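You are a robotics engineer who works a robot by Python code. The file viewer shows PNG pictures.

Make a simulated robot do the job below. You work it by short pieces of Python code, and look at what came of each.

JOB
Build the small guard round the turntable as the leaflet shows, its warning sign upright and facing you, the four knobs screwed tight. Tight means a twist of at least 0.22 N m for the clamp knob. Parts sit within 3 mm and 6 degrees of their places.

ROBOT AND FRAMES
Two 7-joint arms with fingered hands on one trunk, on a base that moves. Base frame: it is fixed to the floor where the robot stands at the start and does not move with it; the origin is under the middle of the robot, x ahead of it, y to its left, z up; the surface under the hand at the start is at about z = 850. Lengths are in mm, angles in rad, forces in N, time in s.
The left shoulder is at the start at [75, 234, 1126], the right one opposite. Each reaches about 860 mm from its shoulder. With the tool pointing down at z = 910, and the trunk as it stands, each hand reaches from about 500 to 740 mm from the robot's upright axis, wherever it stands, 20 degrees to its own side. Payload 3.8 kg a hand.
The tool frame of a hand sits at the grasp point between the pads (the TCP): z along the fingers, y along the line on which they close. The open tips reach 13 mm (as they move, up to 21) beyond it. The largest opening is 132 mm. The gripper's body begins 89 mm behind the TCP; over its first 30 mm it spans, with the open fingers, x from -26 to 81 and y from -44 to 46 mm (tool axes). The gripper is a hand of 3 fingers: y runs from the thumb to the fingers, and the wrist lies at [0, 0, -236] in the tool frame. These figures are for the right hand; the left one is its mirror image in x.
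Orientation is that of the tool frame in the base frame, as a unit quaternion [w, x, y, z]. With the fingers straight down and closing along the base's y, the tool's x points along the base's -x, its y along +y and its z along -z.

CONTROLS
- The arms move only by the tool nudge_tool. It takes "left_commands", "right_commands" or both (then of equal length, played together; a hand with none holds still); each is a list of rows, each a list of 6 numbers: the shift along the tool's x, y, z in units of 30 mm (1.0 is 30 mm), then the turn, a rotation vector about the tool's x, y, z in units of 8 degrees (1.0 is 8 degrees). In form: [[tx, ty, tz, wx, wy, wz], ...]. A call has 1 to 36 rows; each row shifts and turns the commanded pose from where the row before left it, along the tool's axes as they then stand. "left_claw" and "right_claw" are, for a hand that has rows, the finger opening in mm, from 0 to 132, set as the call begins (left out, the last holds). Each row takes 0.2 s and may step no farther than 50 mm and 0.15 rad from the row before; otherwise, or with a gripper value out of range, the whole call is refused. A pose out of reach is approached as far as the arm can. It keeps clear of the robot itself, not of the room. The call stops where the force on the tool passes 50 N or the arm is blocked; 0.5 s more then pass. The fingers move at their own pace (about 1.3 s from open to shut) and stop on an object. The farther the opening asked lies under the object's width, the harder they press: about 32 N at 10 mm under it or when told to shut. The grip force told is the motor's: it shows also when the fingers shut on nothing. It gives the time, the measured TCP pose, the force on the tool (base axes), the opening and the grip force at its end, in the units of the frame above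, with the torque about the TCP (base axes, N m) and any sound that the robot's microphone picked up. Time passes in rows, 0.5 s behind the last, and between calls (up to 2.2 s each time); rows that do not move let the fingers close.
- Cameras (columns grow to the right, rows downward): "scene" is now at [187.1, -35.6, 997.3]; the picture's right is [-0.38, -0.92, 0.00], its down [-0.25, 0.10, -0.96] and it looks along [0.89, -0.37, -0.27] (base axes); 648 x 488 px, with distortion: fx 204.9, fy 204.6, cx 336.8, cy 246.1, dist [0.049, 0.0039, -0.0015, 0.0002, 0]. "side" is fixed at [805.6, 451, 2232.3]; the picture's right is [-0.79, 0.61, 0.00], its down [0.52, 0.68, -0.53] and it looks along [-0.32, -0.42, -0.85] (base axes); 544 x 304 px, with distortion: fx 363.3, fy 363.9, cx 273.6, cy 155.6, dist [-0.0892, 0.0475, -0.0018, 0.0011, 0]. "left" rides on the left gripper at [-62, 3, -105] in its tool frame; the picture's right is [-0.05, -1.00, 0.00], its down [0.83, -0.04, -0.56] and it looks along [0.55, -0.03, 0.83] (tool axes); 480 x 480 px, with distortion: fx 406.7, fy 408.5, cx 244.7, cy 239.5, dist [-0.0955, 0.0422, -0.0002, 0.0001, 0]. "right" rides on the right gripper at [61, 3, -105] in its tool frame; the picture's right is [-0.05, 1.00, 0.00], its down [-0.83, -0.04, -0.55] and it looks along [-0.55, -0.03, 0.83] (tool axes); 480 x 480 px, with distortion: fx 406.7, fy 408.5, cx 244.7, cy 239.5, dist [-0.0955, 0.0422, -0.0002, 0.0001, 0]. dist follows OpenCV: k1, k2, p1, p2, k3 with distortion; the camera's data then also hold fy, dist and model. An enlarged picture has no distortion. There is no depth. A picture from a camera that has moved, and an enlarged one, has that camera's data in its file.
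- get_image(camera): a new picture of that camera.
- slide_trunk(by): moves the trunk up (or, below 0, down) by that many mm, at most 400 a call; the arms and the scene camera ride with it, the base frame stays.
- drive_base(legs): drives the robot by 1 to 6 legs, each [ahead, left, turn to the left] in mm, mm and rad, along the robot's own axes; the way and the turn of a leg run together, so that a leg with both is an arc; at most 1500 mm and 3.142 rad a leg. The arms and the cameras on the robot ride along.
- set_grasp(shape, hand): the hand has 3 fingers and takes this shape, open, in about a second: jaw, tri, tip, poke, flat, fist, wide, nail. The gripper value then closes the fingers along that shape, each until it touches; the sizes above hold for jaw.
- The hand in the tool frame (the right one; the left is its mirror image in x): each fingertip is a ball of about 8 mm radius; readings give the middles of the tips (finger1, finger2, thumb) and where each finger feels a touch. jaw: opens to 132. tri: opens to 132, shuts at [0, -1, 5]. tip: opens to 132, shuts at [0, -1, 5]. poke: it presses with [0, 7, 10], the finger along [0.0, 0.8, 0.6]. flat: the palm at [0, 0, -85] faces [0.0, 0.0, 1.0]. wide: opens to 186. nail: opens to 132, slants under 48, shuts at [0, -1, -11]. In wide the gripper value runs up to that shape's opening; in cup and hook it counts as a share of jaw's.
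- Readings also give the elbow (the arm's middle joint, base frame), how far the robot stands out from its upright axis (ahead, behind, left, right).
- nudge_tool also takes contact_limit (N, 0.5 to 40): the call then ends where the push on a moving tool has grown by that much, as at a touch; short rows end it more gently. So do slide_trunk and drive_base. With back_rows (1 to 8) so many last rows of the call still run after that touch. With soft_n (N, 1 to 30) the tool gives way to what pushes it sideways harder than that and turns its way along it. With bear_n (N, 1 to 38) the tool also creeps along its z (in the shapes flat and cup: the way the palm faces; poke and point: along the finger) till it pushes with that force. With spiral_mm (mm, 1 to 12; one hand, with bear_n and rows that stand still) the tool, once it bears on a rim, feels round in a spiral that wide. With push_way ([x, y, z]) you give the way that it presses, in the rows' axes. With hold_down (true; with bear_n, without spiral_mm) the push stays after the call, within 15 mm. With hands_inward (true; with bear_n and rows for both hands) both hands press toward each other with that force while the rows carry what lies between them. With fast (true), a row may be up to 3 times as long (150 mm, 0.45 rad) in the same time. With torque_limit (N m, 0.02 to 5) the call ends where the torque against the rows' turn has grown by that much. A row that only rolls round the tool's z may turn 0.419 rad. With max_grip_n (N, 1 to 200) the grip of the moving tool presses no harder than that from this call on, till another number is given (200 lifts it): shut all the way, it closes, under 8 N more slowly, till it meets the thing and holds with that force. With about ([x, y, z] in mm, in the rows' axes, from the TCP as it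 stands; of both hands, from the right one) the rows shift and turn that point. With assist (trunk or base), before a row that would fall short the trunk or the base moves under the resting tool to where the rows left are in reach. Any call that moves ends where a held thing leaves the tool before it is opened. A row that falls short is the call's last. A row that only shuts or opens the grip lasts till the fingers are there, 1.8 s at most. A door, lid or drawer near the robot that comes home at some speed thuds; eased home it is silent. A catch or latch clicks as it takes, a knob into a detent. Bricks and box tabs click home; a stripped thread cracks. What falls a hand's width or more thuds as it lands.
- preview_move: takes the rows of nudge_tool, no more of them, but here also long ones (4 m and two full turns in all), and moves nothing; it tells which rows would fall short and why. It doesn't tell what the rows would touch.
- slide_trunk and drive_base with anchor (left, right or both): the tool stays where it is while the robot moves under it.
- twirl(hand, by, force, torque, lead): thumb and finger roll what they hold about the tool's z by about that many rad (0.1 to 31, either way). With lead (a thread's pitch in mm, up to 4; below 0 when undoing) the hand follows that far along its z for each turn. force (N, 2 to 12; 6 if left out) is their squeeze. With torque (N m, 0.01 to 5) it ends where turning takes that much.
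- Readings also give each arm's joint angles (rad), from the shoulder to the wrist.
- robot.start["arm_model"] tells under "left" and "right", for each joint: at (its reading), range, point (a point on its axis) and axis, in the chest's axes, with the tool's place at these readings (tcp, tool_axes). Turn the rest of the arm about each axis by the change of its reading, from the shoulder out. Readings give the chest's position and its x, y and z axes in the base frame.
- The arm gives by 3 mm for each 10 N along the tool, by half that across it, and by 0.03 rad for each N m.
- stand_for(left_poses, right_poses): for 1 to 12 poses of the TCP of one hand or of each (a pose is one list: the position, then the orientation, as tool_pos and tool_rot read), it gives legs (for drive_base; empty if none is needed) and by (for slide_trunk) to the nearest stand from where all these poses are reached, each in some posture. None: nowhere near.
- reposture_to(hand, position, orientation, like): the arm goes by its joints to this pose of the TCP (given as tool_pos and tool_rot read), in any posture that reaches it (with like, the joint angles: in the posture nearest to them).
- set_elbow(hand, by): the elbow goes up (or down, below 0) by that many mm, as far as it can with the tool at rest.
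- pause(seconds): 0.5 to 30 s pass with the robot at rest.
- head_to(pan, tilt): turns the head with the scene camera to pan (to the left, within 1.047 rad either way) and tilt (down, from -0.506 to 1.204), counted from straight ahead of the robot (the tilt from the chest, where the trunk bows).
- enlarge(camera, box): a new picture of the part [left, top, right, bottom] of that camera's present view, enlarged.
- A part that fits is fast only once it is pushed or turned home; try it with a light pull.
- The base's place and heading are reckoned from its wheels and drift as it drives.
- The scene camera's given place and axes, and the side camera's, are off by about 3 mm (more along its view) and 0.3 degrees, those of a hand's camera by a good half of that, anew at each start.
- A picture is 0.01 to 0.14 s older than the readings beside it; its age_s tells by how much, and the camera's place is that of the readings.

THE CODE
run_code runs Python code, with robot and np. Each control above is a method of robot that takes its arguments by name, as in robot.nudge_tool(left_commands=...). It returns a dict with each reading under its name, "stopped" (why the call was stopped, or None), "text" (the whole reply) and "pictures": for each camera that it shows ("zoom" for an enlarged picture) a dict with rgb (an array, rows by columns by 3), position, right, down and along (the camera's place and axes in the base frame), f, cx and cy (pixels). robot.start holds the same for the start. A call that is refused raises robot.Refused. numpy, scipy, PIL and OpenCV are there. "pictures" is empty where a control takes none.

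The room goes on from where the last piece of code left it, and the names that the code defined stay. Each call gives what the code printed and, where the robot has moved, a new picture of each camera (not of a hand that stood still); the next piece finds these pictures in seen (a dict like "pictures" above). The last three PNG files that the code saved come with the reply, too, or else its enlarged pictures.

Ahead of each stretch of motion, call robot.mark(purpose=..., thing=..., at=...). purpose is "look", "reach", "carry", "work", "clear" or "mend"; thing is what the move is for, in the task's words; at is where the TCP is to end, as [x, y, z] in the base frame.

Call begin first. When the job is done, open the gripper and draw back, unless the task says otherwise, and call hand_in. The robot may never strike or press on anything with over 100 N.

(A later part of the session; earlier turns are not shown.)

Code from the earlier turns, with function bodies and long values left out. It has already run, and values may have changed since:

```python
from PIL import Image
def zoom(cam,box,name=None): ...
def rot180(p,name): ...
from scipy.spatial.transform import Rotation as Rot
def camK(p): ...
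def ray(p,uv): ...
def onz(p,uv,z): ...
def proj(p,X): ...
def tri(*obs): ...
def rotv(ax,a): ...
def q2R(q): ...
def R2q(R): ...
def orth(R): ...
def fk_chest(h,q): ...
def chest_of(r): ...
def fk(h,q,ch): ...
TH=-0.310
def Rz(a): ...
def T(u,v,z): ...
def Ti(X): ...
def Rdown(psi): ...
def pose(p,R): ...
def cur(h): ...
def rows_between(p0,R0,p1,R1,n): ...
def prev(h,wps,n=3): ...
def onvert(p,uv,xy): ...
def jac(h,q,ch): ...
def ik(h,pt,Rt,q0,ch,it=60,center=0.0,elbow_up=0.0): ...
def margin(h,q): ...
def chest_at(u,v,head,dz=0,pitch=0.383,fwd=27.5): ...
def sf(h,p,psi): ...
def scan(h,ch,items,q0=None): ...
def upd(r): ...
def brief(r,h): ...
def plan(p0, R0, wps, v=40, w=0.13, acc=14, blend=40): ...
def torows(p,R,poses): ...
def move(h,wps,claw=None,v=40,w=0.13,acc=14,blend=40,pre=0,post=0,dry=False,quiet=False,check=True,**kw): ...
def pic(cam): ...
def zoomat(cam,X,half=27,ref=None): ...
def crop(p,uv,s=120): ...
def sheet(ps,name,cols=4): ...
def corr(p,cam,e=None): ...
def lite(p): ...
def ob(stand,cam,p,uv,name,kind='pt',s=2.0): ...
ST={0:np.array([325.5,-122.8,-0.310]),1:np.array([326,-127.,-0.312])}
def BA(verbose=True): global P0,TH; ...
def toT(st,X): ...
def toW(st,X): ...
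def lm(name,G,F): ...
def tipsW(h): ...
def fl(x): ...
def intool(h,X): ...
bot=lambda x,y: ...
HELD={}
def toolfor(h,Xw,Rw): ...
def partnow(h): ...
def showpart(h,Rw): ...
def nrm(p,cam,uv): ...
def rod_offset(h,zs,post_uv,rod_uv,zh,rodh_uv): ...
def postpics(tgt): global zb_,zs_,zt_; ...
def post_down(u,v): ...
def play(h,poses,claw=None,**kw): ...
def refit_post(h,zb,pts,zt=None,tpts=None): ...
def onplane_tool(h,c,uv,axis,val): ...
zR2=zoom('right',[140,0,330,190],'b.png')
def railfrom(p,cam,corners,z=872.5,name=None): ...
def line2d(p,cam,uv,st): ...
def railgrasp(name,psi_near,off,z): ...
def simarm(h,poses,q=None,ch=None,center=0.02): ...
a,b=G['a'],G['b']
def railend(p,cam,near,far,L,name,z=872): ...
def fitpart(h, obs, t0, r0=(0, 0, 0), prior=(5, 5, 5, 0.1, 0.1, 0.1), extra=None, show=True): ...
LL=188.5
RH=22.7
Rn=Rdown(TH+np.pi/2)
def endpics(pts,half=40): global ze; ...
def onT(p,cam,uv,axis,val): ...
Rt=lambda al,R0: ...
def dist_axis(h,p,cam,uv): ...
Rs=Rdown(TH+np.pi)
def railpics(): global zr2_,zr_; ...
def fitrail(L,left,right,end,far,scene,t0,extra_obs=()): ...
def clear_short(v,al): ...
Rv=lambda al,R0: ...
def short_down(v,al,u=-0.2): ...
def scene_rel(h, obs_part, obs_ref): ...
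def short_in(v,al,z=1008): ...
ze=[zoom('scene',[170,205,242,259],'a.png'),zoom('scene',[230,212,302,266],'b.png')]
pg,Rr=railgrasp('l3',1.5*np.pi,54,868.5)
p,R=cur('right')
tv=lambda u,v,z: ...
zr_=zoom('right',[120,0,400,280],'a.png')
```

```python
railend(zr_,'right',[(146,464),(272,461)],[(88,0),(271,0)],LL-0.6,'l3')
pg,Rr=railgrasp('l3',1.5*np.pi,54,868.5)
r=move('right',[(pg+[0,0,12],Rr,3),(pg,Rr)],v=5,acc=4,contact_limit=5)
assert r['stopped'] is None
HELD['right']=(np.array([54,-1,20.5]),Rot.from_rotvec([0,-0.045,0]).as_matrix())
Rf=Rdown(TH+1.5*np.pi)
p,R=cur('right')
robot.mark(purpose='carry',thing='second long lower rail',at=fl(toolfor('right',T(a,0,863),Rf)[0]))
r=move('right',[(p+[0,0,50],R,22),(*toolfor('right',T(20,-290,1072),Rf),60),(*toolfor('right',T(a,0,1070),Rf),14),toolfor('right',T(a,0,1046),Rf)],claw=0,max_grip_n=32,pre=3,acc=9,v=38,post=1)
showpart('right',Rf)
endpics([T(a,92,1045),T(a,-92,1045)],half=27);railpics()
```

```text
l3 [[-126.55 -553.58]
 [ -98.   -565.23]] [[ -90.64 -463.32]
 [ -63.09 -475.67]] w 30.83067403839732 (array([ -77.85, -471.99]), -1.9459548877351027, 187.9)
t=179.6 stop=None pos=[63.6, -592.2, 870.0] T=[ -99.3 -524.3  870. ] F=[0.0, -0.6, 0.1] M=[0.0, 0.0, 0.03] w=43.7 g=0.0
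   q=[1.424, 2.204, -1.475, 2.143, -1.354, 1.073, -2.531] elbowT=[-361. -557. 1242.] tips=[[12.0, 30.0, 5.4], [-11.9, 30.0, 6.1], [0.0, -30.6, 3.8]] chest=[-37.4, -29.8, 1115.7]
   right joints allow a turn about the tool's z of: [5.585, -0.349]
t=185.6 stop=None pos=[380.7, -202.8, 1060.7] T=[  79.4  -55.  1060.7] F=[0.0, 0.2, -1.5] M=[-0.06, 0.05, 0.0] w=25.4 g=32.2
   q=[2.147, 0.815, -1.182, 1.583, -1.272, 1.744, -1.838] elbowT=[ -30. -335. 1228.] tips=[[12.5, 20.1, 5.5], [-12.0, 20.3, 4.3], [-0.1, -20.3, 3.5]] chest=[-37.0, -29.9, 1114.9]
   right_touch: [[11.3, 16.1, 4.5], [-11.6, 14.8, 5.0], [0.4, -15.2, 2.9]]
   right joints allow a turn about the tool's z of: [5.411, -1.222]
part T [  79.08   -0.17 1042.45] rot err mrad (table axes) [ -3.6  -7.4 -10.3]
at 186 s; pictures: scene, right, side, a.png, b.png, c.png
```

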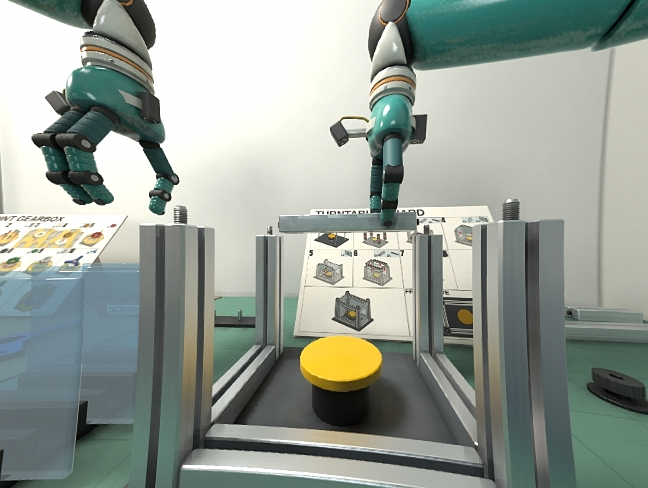

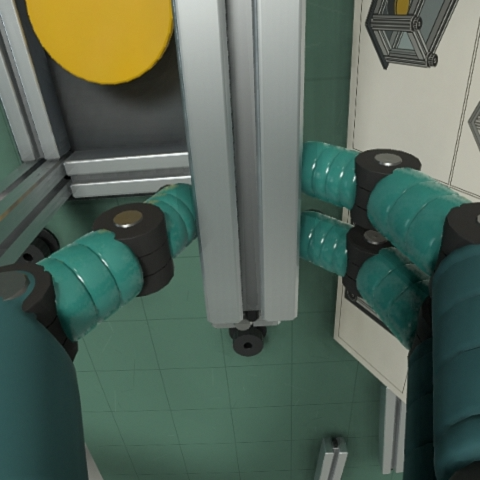

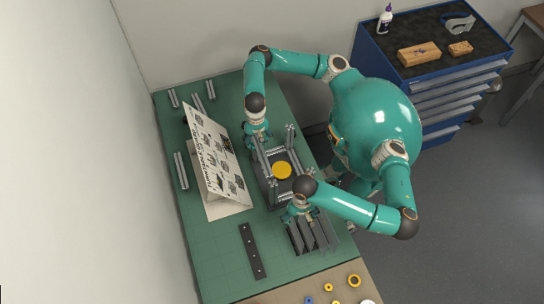

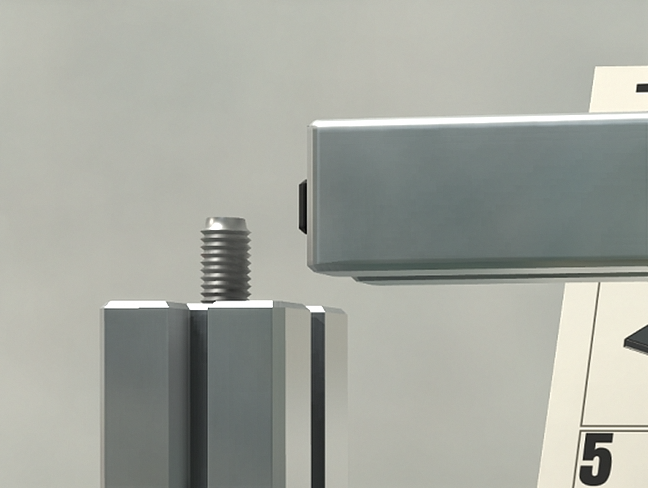

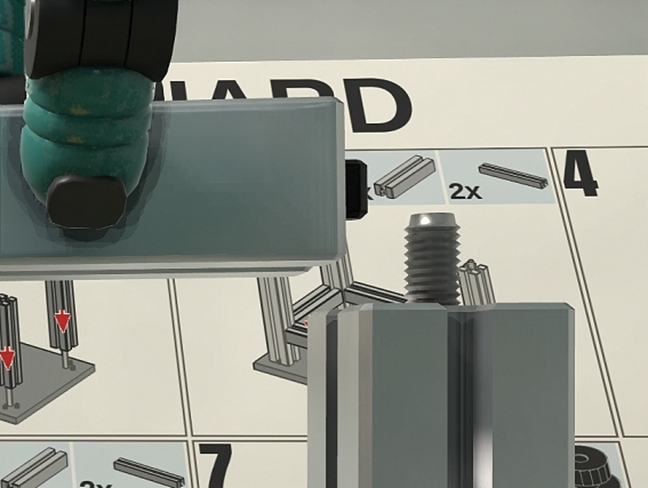

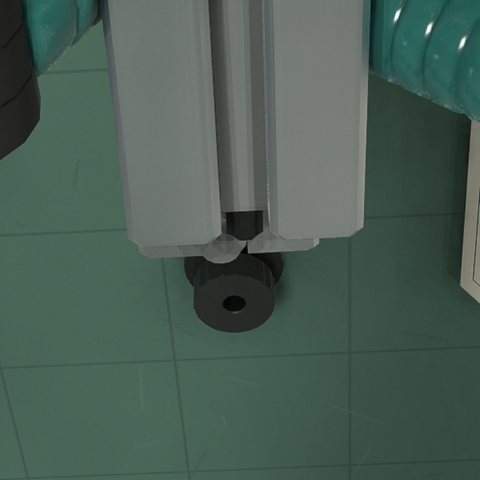

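```python
zL=zoomat('left',T(a,100,1045),half=45,ref=pic('left'));Image.fromarray(zL['rgb']).save('a.png')
sc_obs=[('scene',ze[0],(307,264),(LL/2,-13.6,RH-1)),('scene',ze[0],(308,126),(LL/2,-13.6,1)),('scene',ze[1],(345,254),(-LL/2,-13.6,RH-1)),('scene',ze[1],(344,104),(-LL/2,-13.6,1))]
fitrail(LL,[(101,0),(127,232)],[(371,0),(364,225)],[(170,245),(320,238)],[(171,0),(306,0)],sc_obs,(54,-1,-3))
showpart('right',Rf)
scene_rel('right',sc_obs,[(ze[0],(272,307),(a-15,b-13.6,1035.5)),(ze[0],(285,307),(a-13.6,b-15,1035.5)),(ze[0],(348,313),(a+13.6,b-15,1035.5)),(ze[0],(226,218),(a,b,1050.4)),(ze[1],(371,309),(a-15,-b+13.6,1035.5)),(ze[1],(358,310),(a-13.6,-b+15,1035.5)),(ze[1],(308,315),(a+13.6,-b+15,1035.5)),(ze[1],(433,214),(a,-b,1050.4))])
c=corr(zr_,'right');print('rod C tip by hand cam',Ti(onz(c,(221,248),1050.4)),'post far edge',[Ti(onz(c,uv,1035.5)).round(1) for uv in [(148,257),(311,249)]])
```

```text
t [55.02  0.57 -2.21] rot(mrad) [ 15.28 -45.95   8.05] extra [] res [[-0.1], [0.1], [-0.0], [-0.1], [0.0], [0.2], [0.1], [0.0], [-0.5, -0.6], [-0.7, 0.5], [-0.1, -0.2], [-0.1, 1.0]]
part T [  80.29   -0.21 1042.49] rot err mrad (table axes) [ -4.5   8.  -18.1]
part (94.25, -13.6, 21.7) 0.52 [ 0.36 -0.93]
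part (94.25, -13.6, 1) 0.71 [ 0.36 -0.93]
part (-94.25, -13.6, 21.7) 0.08 [-0.27 -0.96]
part (-94.25, -13.6, 1) 0.05 [-0.27 -0.96]
ref [  59.9   96.2 1035.5] 0.26 [ 0.38 -0.93]
ref [  61.3   94.8 1035.5] 0.35 [ 0.37 -0.93]
ref [  88.5   94.8 1035.5] 0.43 [ 0.34 -0.94]
ref [  74.9  109.8 1050.4] 0.08 [ 0.4  -0.92]
ref [  59.9  -96.2 1035.5] 0.21 [-0.28 -0.96]
ref [  61.3  -94.8 1035.5] 0.21 [-0.28 -0.96]
ref [  88.5  -94.8 1035.5] 0.35 [-0.25 -0.97]
ref [  74.9 -109.8 1050.4] 0.02 [-0.31 -0.95]
rod C tip by hand cam [  74.63 -108.45 1050.4 ] post far edge [array([  61.5, -123.6, 1035.5]), array([  88.6, -123.5, 1035.5])]
at 186 s; pictures: a.png
```

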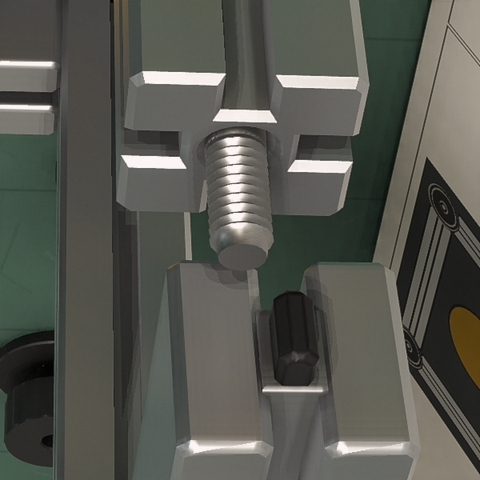

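```python
print('pin',onT(zL,'left',(291,325),1,98.8),'tip',onT(zL,'left',(242,255),2,1050.4),'post edges',onT(zL,'left',(128,211),2,1035.5),onT(zL,'left',(333,216),2,1035.5))
def long_in(u,R0,sgn,z=1010,v=0.0):
    X,_=partnow('right')
    r=move('right',[(*toolfor('right',T(u,v-0.5*sgn,X[2]-0.5),Rt(-0.012*sgn,R0)),0.5),(*toolfor('right',T(u,v-0.3*sgn,1036),Rt(-0.015*sgn,R0)),1),(*toolfor('right',T(u,v,1030),Rt(-0.012*sgn,R0)),1),toolfor('right',T(u,v,z),Rt(-0.008*sgn,R0))],v=4,acc=2,contact_limit=5)
    showpart('right',R0);return r
r=long_in(74.9,Rf,1)
railpics()
zL=zoomat('left',T(a,100,1035),half=45,ref=pic('left'));Image.fromarray(zL['rgb']).save('a.png')
zoom('scene',[245,200,450,290],'b.png')
```

```text
pin [  81.11   98.8  1051.92] tip [  73.88  111.61 1050.4 ] post edges [  61.24   95.38 1035.5 ] [  88.43   95.38 1035.5 ]
t=188.1 stop=None pos=[376.2, -201.4, 1031.6] T=[  74.7  -55.1 1031.6] F=[-0.2, 0.5, -0.7] M=[-0.07, 0.02, 0.02] w=25.4 g=32.3
   q=[2.094, 0.824, -1.192, 1.66, -1.314, 1.693, -1.819] elbowT=[ -26. -343. 1211.] tips=[[12.5, 20.1, 5.5], [-12.0, 20.3, 4.3], [-0.1, -20.3, 3.5]] chest=[-37.0, -29.9, 1114.9]
   right_touch: [[11.5, 16.3, 5.3], [-10.4, 14.3, 5.1], [0.1, -14.4, 2.5]]
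   right joints allow a turn about the tool's z of: [5.411, -1.222]
part T [  74.54   -0.3  1013.37] rot err mrad (table axes) [-4.9  0.3  3.4]
at 188 s; pictures: scene, right, side, c.png, a.png, b.png
```

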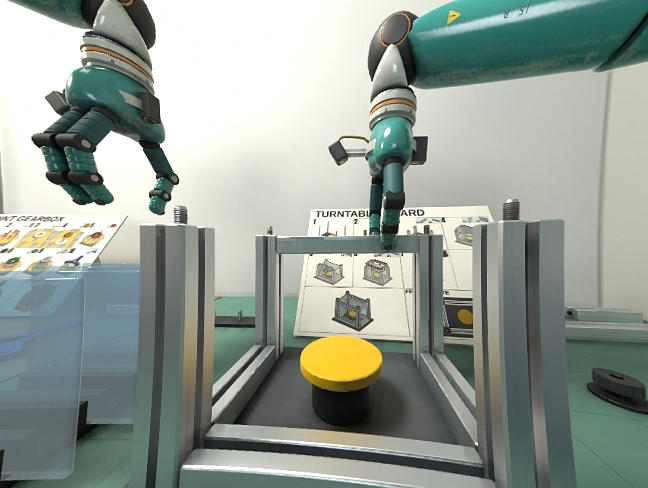

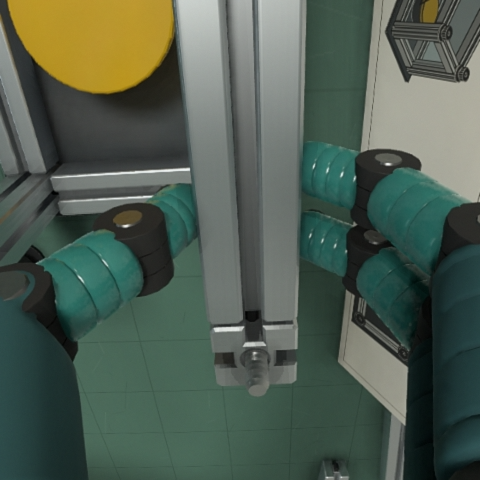

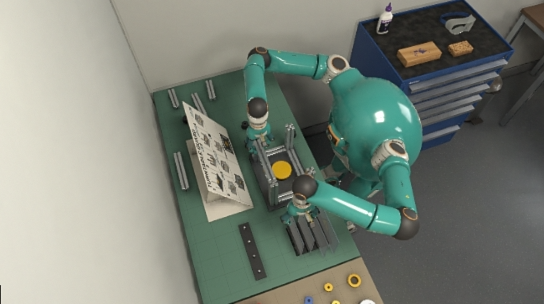

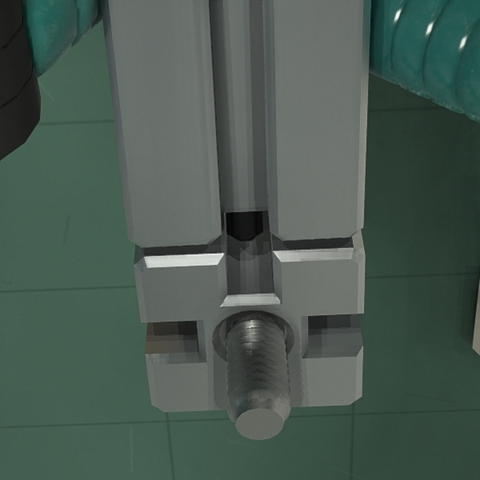

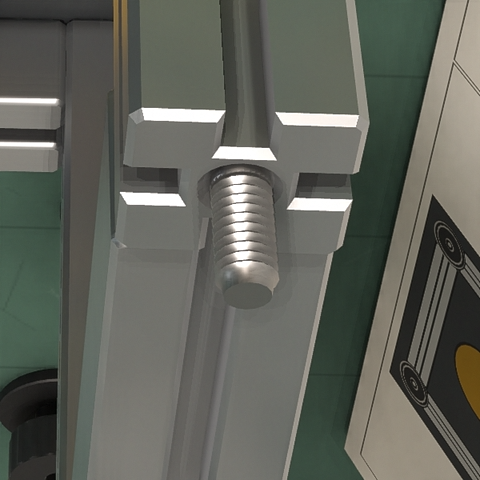

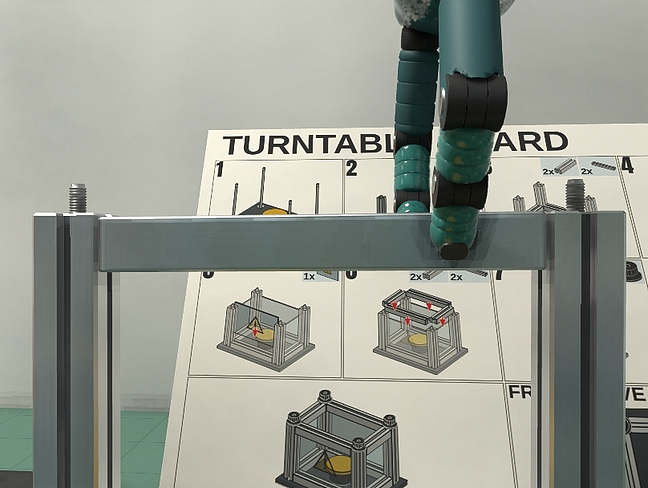

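```python
r=move('right',[(*toolfor('right',T(74.7,-0.1,980),Rt(-0.02,Rf)),5),toolfor('right',T(74.7,-0.1,855),Rt(-0.022,Rf))],v=8,acc=4,contact_limit=6)
showpart('right',Rf)
zoom('scene',[245,300,450,400],'b.png')
```

```text
t=195.2 stop=stopped in row 21 (right hand): the force on the tool changed by as much as was asked; the commanded pose now lies on the row's line, as far along as the tool got pos=[377.1, -201.8, 880.3] T=[ 75.6 -55.2 880.3] F=[0.4, -0.7, -0.5] M=[-0.01, 0.01, -0.01] w=25.0 g=32.2
   q=[1.864, 0.771, -1.333, 1.747, -1.553, 1.478, -1.775] elbowT=[ -14. -346. 1137.] tips=[[12.5, 20.1, 5.5], [-12.0, 20.3, 4.3], [-0.1, -20.3, 3.5]] chest=[-38.3, -30.0, 1115.7]
   right_touch: [[11.5, 15.1, 5.3], [-11.2, 14.7, 4.9], [0.2, -14.4, 3.9]]
   right joints allow a turn about the tool's z of: [4.712, -1.222]
   stopped in row 21 (right hand): the force on the tool changed by as much as was asked; the commanded pose now lies on the row's line, as far along as the tool got
part T [ 75.56  -0.6  861.46] rot err mrad (table axes) [-16.1  -1.5   3.3]
at 195 s; pictures: scene, right, side, b.png
```

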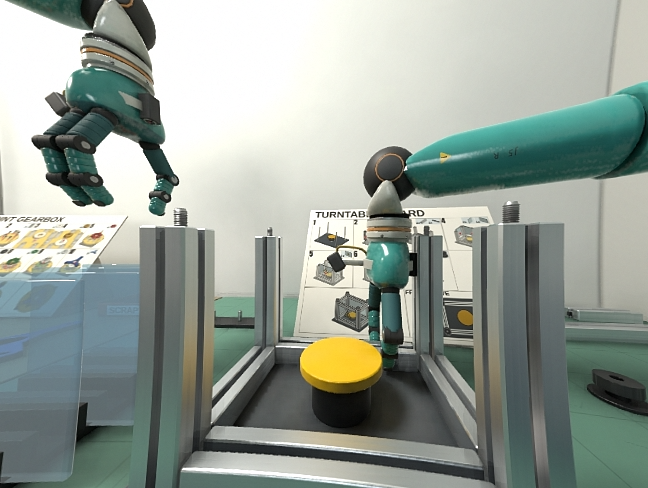

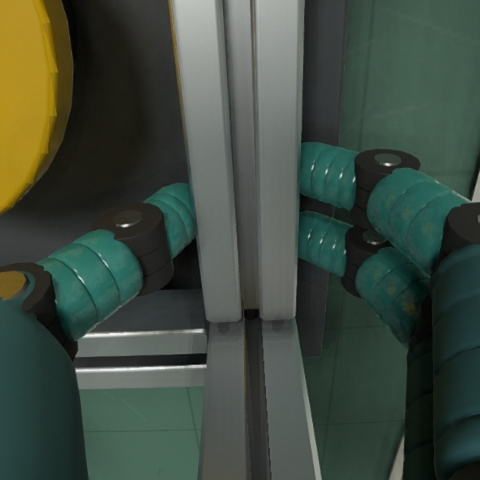

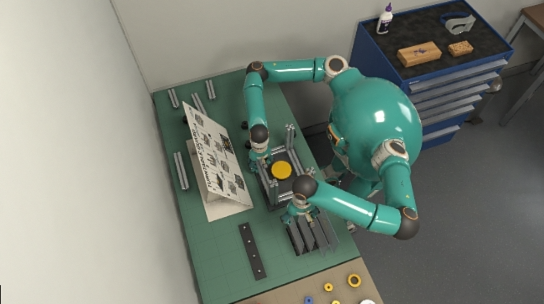

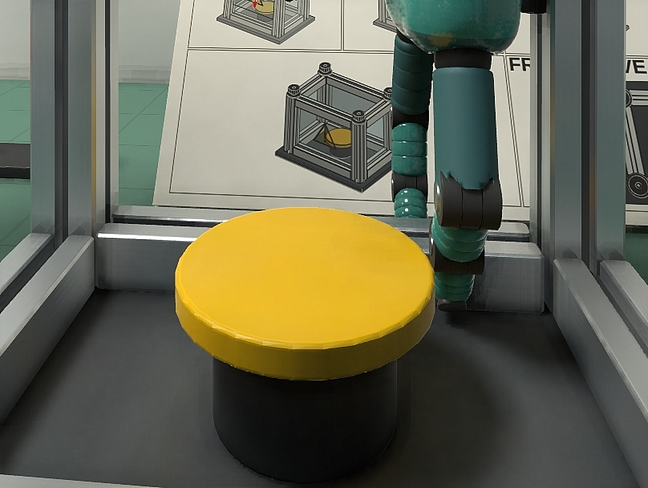

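```python
p,R=cur('right')
robot.mark(purpose='clear',thing='lower rails',at=fl(T(20,-300,1085)))
r=move('right',[(p+tv(0,2,60),R,10),(p+tv(0,4,205),Rf,22),(T(50,-170,1088),Rdown(TH+np.pi*1.05),20),(T(20,-300,1085),Rn)],claw=44,pre=2,acc=10,w=0.145)
zP=zoom('left',[130,0,390,260],'a.png')
zoom('scene',[190,330,500,488],'b.png')
```

```text
t=202.9 stop=None pos=[247.8, -413.9, 1088.2] T=[  19.5 -297.2 1088.2] F=[-0.2, 0.9, -0.5] M=[0.04, -0.03, 0.02] w=44.1 g=0.0
   q=[2.4, 1.545, -1.569, 1.943, -1.077, 1.716, 0.909] elbowT=[-182. -509. 1270.] tips=[[11.6, 30.6, 5.1], [-11.9, 29.3, 5.5], [0.4, -30.1, 4.2]] chest=[-38.0, -30.6, 1116.7]
   right joints allow a turn about the tool's z of: [2.094, -4.014]
at 203 s; pictures: scene, right, side, a.png, b.png
```

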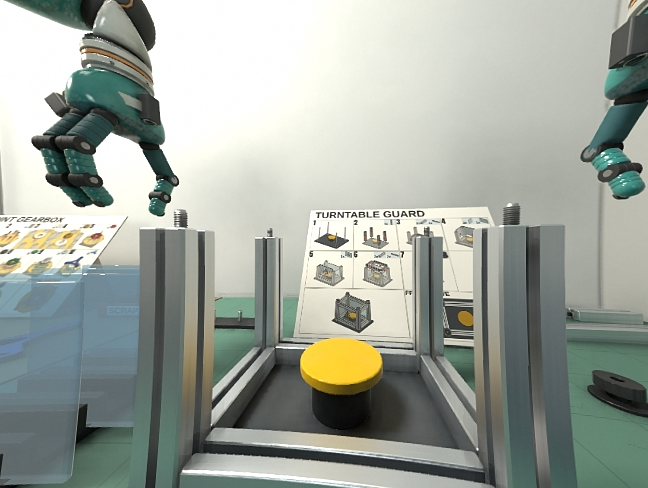

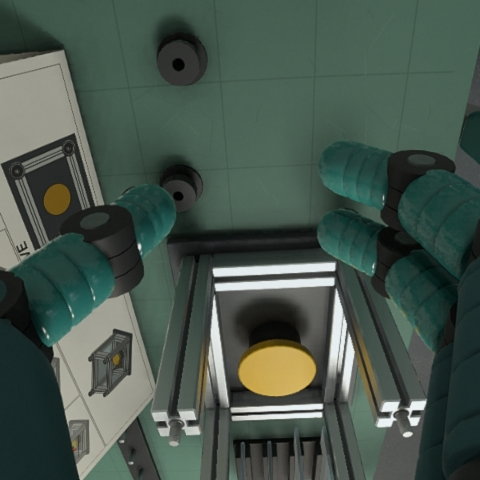

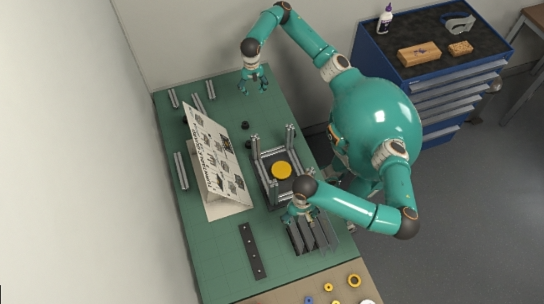

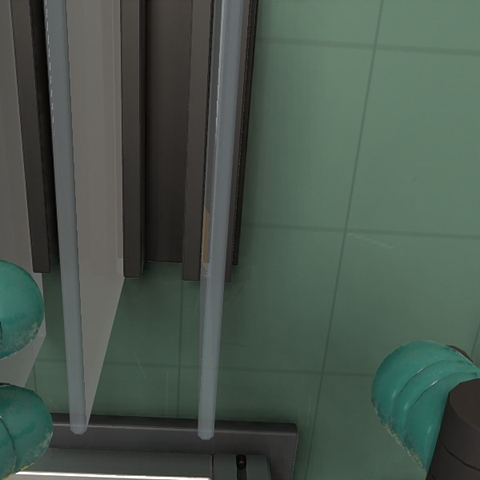

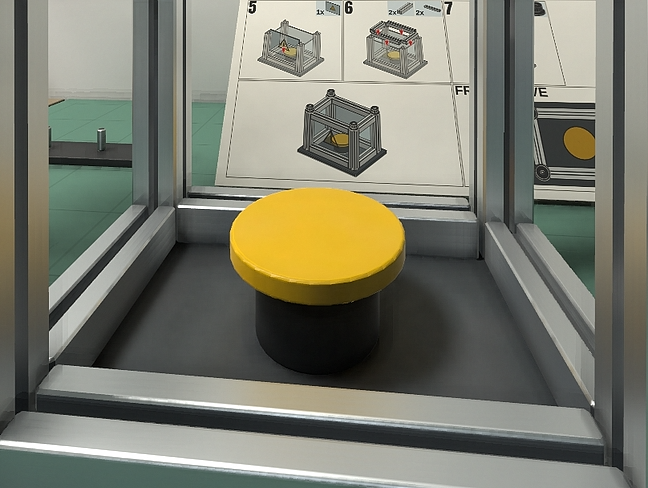

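```python
zP2=zoom('scene',[60,250,160,325],'a.png')
zP3=zoom('side',[280,200,345,262],'b.png')
zP4=zoom('right',[215,400,335,480],'c.png')
for z in (997,):
    print('p4',[onT(zP,'left',uv,2,z).round(1) for uv in [(221,0),(246,0),(198,430),(214,432),(206,439)]])
    print('p3',[onT(zP,'left',uv,2,z).round(1) for uv in [(45,0),(68,0),(69,426),(86,426),(78,434)]])
```

```text
p4 [array([ 46.8, 343.5, 997. ]), array([ 52.4, 343.8, 997. ]), array([ 46.7, 228.1, 997. ]), array([ 51.8, 227.6, 997. ]), array([ 49.4, 224.8, 997. ])]
p3 [array([  7.3, 341.4, 997. ]), array([ 12.4, 341.7, 997. ]), array([  6.5, 227.6, 997. ]), array([ 11.8, 227.8, 997. ]), array([  9.1, 224.7, 997. ])]
at 203 s; pictures: a.png, b.png, c.png
```

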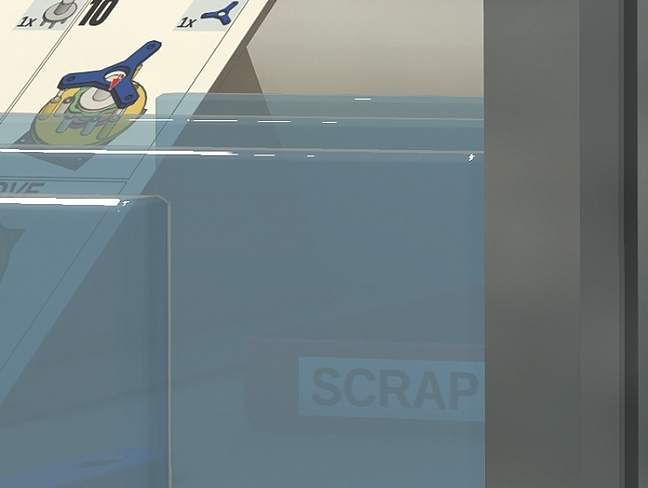

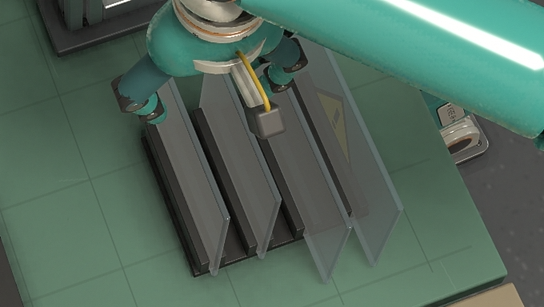

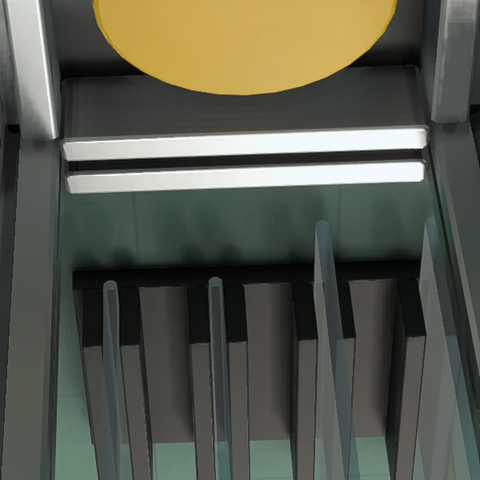

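```python
print('p4 far top',onT(zP2,'scene',(157,95),0,49.4),'sign near top',onT(zP2,'scene',(163,196),0,-70))
print([Ti(toW(ST[1],toT(ST[0],onz(corr(zP3,'side'),uv,997)))).round(1) for uv in [(226,219),(279,201),(351,228),(402,208)]])
print([onT(zP4,'right',uv,2,857).round(1) for uv in [(110,281),(216,277),(323,220),(430,217)]])
Rg=Rdown(TH+np.pi/2)
robot.mark(purpose='reach',thing='short panel',at=fl(T(49.5,289.5,985)))
r=move('left',[(T(49.5,289.5,1040),Rg,10),(T(49.5,289.5,1018),Rg)],claw=15,v=14,acc=6,post=3)
zP=zoom('left',[150,120,350,320],'a.png')
```

```text
p4 far top [ 49.4  355.86 997.81] sign near top [-70.   186.92 998.26]
[array([ 50.3, 354.6, 997. ]), array([  9.5, 355.1, 997. ]), array([-31.2, 390.4, 997. ]), array([-71.6, 389.2, 997. ])]
[array([ 51.3, 226.8, 857. ]), array([ 11. , 226.5, 857. ]), array([-29. , 191.4, 857. ]), array([-68.2, 191.8, 857. ])]
t=204.9 stop=None pos=[461.0, 132.1, 1018.5] T=[  50.4  288.2 1018.5] F=[-0.5, -0.1, -0.4] M=[0.01, 0.0, 0.02] w=14.5 g=0.0
   q=[2.29, 1.588, -1.691, 1.92, -1.199, 1.55, 0.764] elbowT=[-184.  474. 1251.] tips=[[-11.9, 15.1, 4.7], [12.1, 15.5, 5.6], [0.4, -17.4, 3.3]] chest=[-38.1, -30.7, 1116.7]
   left joints allow a turn about the tool's z of: [3.665, -2.269]
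at 205 s; pictures: scene, left, side, a.png
```

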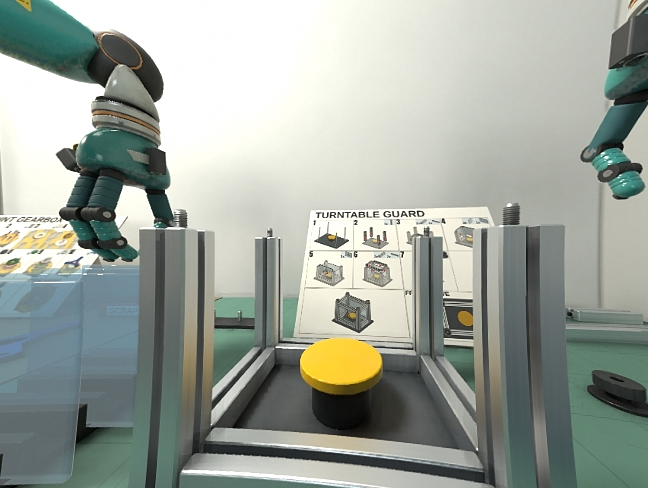

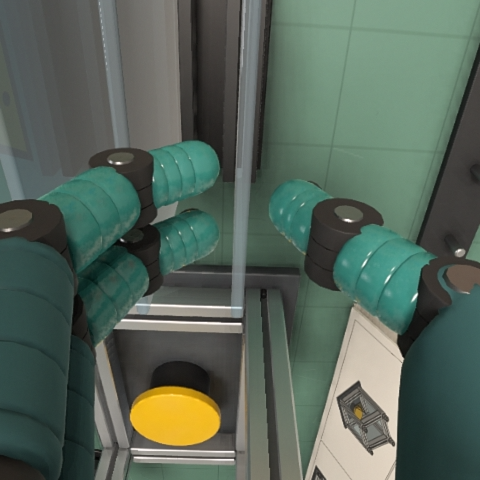

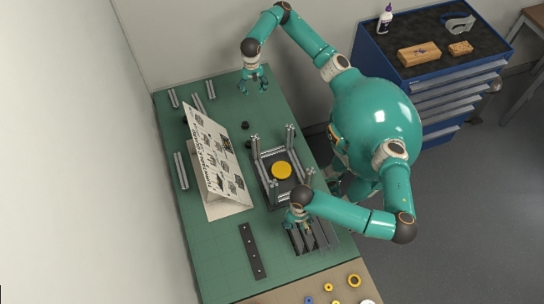

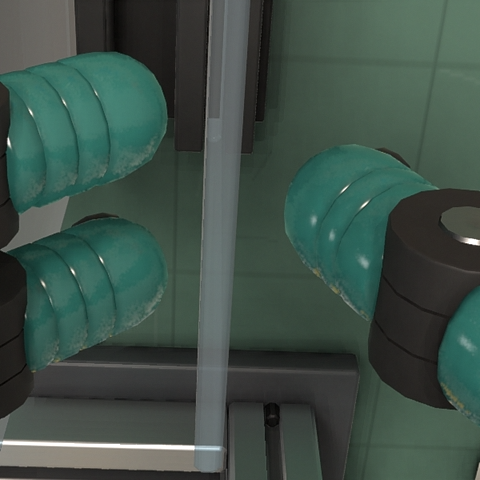

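```python
print([onT(zP,'left',uv,2,997).round(1) for uv in [(211,0),(251,0),(195,460),(224,460),(209,472)]])
r=move('left',[(T(48.3,290,1005),Rg,3),(T(48.3,290,986),Rg)],v=5,acc=4,contact_limit=4)
assert r['stopped'] is None
p,R=cur('left')
robot.mark(purpose='carry',thing='short panel',at=fl(T(0,-b,1007)))
r=move('left',[(p+[0,0,55],R)],claw=0,max_grip_n=25,pre=3,v=14,acc=5,post=1)
zP=zoom('left',[120,0,380,260],'a.png');zP1=zoom('left',[150,260,350,460],'b.png')
zoom('side',[275,180,345,262],'c.png')
```

```text
[array([ 46.9, 309.6, 997. ]), array([ 52.1, 309.8, 997. ]), array([ 47.1, 226.8, 997. ]), array([ 52.3, 227. , 997. ]), array([ 49.7, 224. , 997. ])]
t=206.7 stop=None pos=[459.9, 135.2, 985.1] T=[ 48.3 290.8 985.1] F=[1.3, -0.5, 0.4] M=[0.01, 0.02, 0.01] w=14.5 g=0.1
   q=[2.224, 1.593, -1.709, 1.958, -1.239, 1.48, 0.773] elbowT=[-181.  479. 1238.] tips=[[-11.9, 15.1, 4.7], [12.1, 15.5, 5.6], [0.4, -17.4, 3.3]] chest=[-38.0, -30.8, 1116.7]
   left_touch: [[-10.7, 42.8, -12.1], [11.7, 42.4, -12.4], -]
   left joints allow a turn about the tool's z of: [3.665, -2.269]
t=209.3 stop=None pos=[458.0, 135.6, 1039.4] T=[  46.4  290.6 1039.4] F=[-0.6, 1.1, -1.7] M=[-0.02, -0.04, -0.01] w=1.0 g=24.7
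   q=[2.36, 1.595, -1.705, 1.897, -1.161, 1.606, 0.75] elbowT=[-184.  475. 1255.] tips=[[-12.0, 7.2, 4.9], [11.6, 7.9, 5.0], [0.1, -8.3, 3.7]] chest=[-38.5, -30.6, 1115.5]
   left_touch: [[-11.9, 2.4, 5.3], [11.8, 2.4, 4.1], [0.0, -3.5, 3.3]]
   left joints allow a turn about the tool's z of: [3.665, -2.269]
at 209 s; pictures: scene, left, side, a.png, b.png, c.png
```

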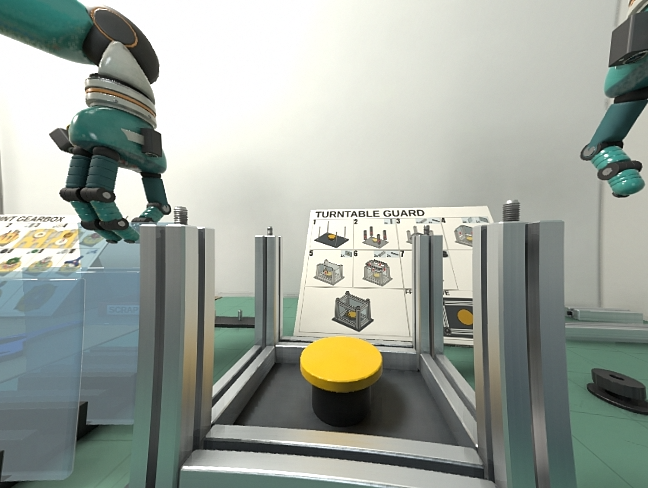

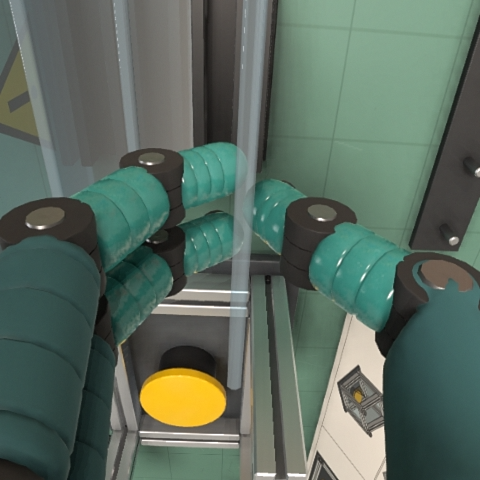

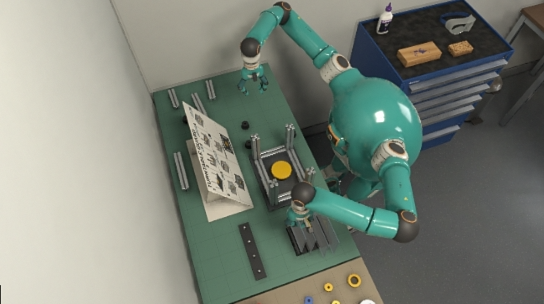

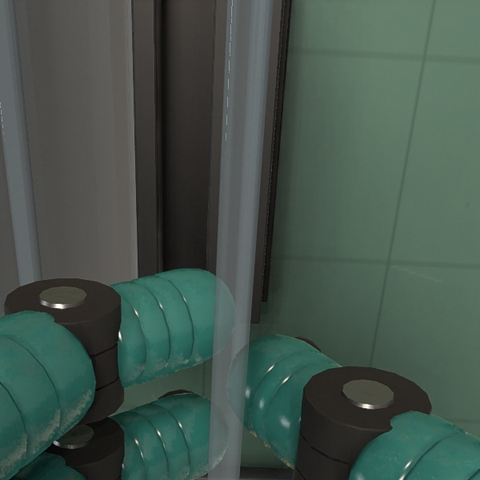

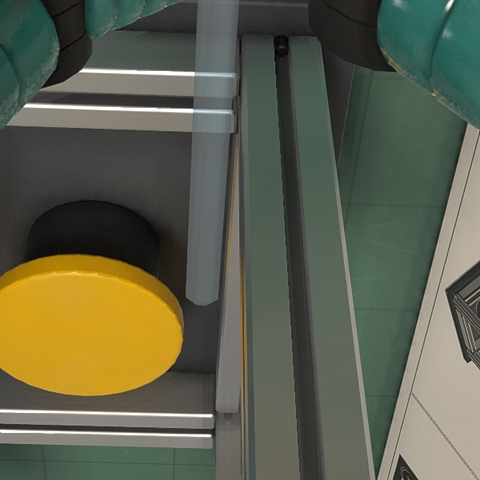

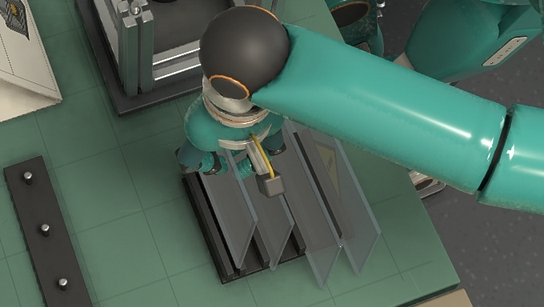

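```python
PH=139.5;PS=130.;PL=200.
HELD['left']=(np.array([0.4,-0.5,127.5]),np.eye(3))
R0=Rdown(TH)
p,R=cur('left')
r=move('left',[(*toolfor('left',T(44,280,1068),Rg),45),(*toolfor('left',T(0,-b,1068),R0),16),toolfor('left',T(0,-b,1047),R0)],acc=9,v=38,post=2)
showpart('left',R0)
endpics([T(-62,-b,1043),T(62,-b,1043)],half=27)
zR=zoom('right',[140,360,440,480],'c.png')
```

```text
t=214.0 stop=None pos=[291.4, -229.0, 1176.1] T=[   2.8 -107.9 1176.1] F=[0.4, 0.1, -1.0] M=[0.01, 0.02, -0.03] w=0.9 g=25.4
   q=[2.564, 0.52, -1.316, 1.267, -0.983, 1.803, -0.164] elbowT=[ -72.  168. 1324.] tips=[[-12.0, 7.2, 4.9], [11.6, 7.9, 5.0], [-0.1, -9.4, 2.8]] chest=[-38.5, -30.7, 1115.3]
   left_touch: [[-11.9, 2.1, 4.0], [11.9, 2.2, 4.5], [0.3, -2.0, 3.6]]
   left joints allow a turn about the tool's z of: [2.793, -3.491]
part T [   2.73 -108.63 1048.6 ] rot err mrad (table axes) [-1.7 -2.3  6.5]
at 214 s; pictures: scene, left, side, a.png, b.png, c.png
```

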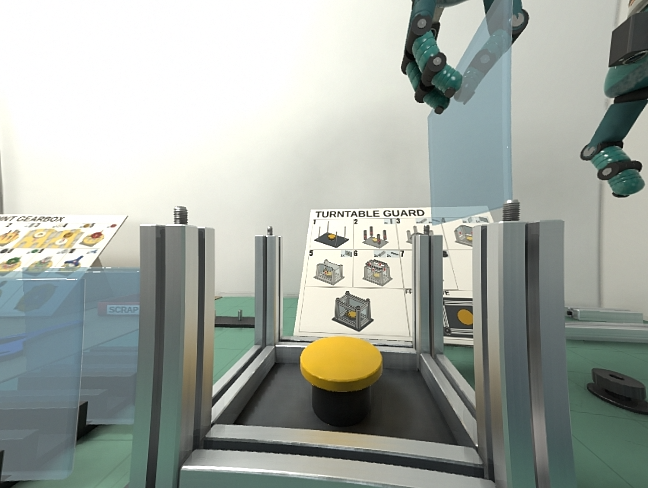

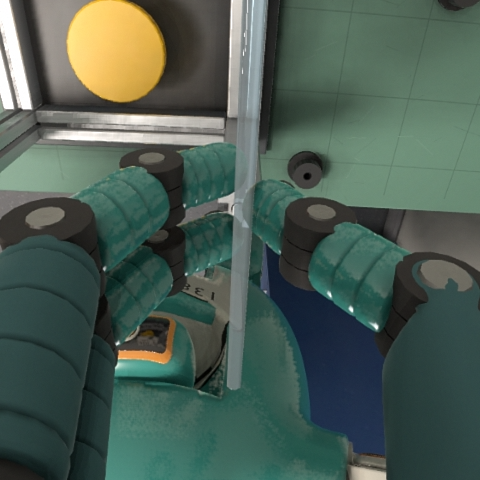

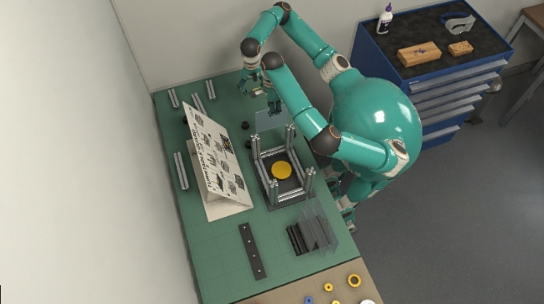

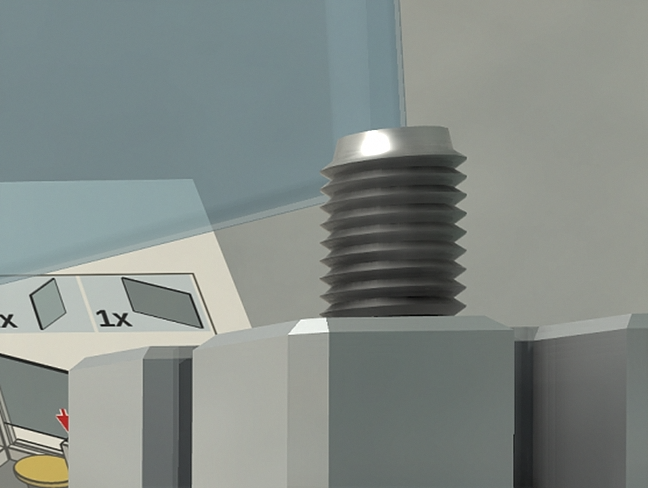

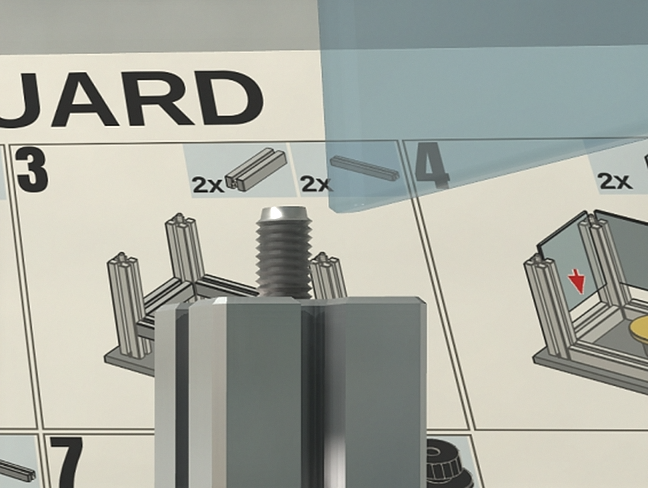

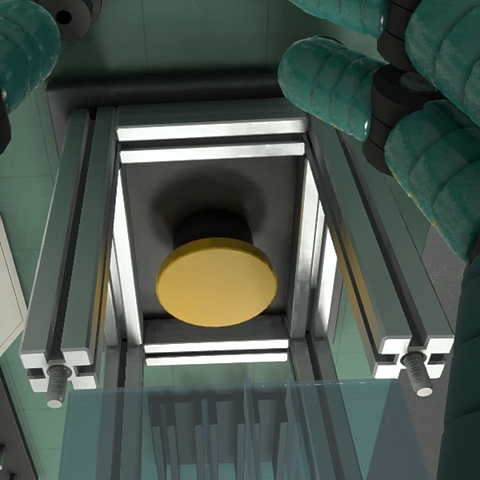

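```python
pr=pic('right')
shR=sheet([zoom('right',[150,385,230,465]),zoom('right',[345,380,425,460])],'a.png',2)
shL=sheet([zoom('left',[195,340,275,420]),zoom('left',[215,0,295,80]),zoom('left',[200,165,280,245])],'b.png',3)
zS=zoom('scene',[400,85,480,145],'c.png')
```

```text
at 214 s; pictures: a.png, b.png, c.png
```

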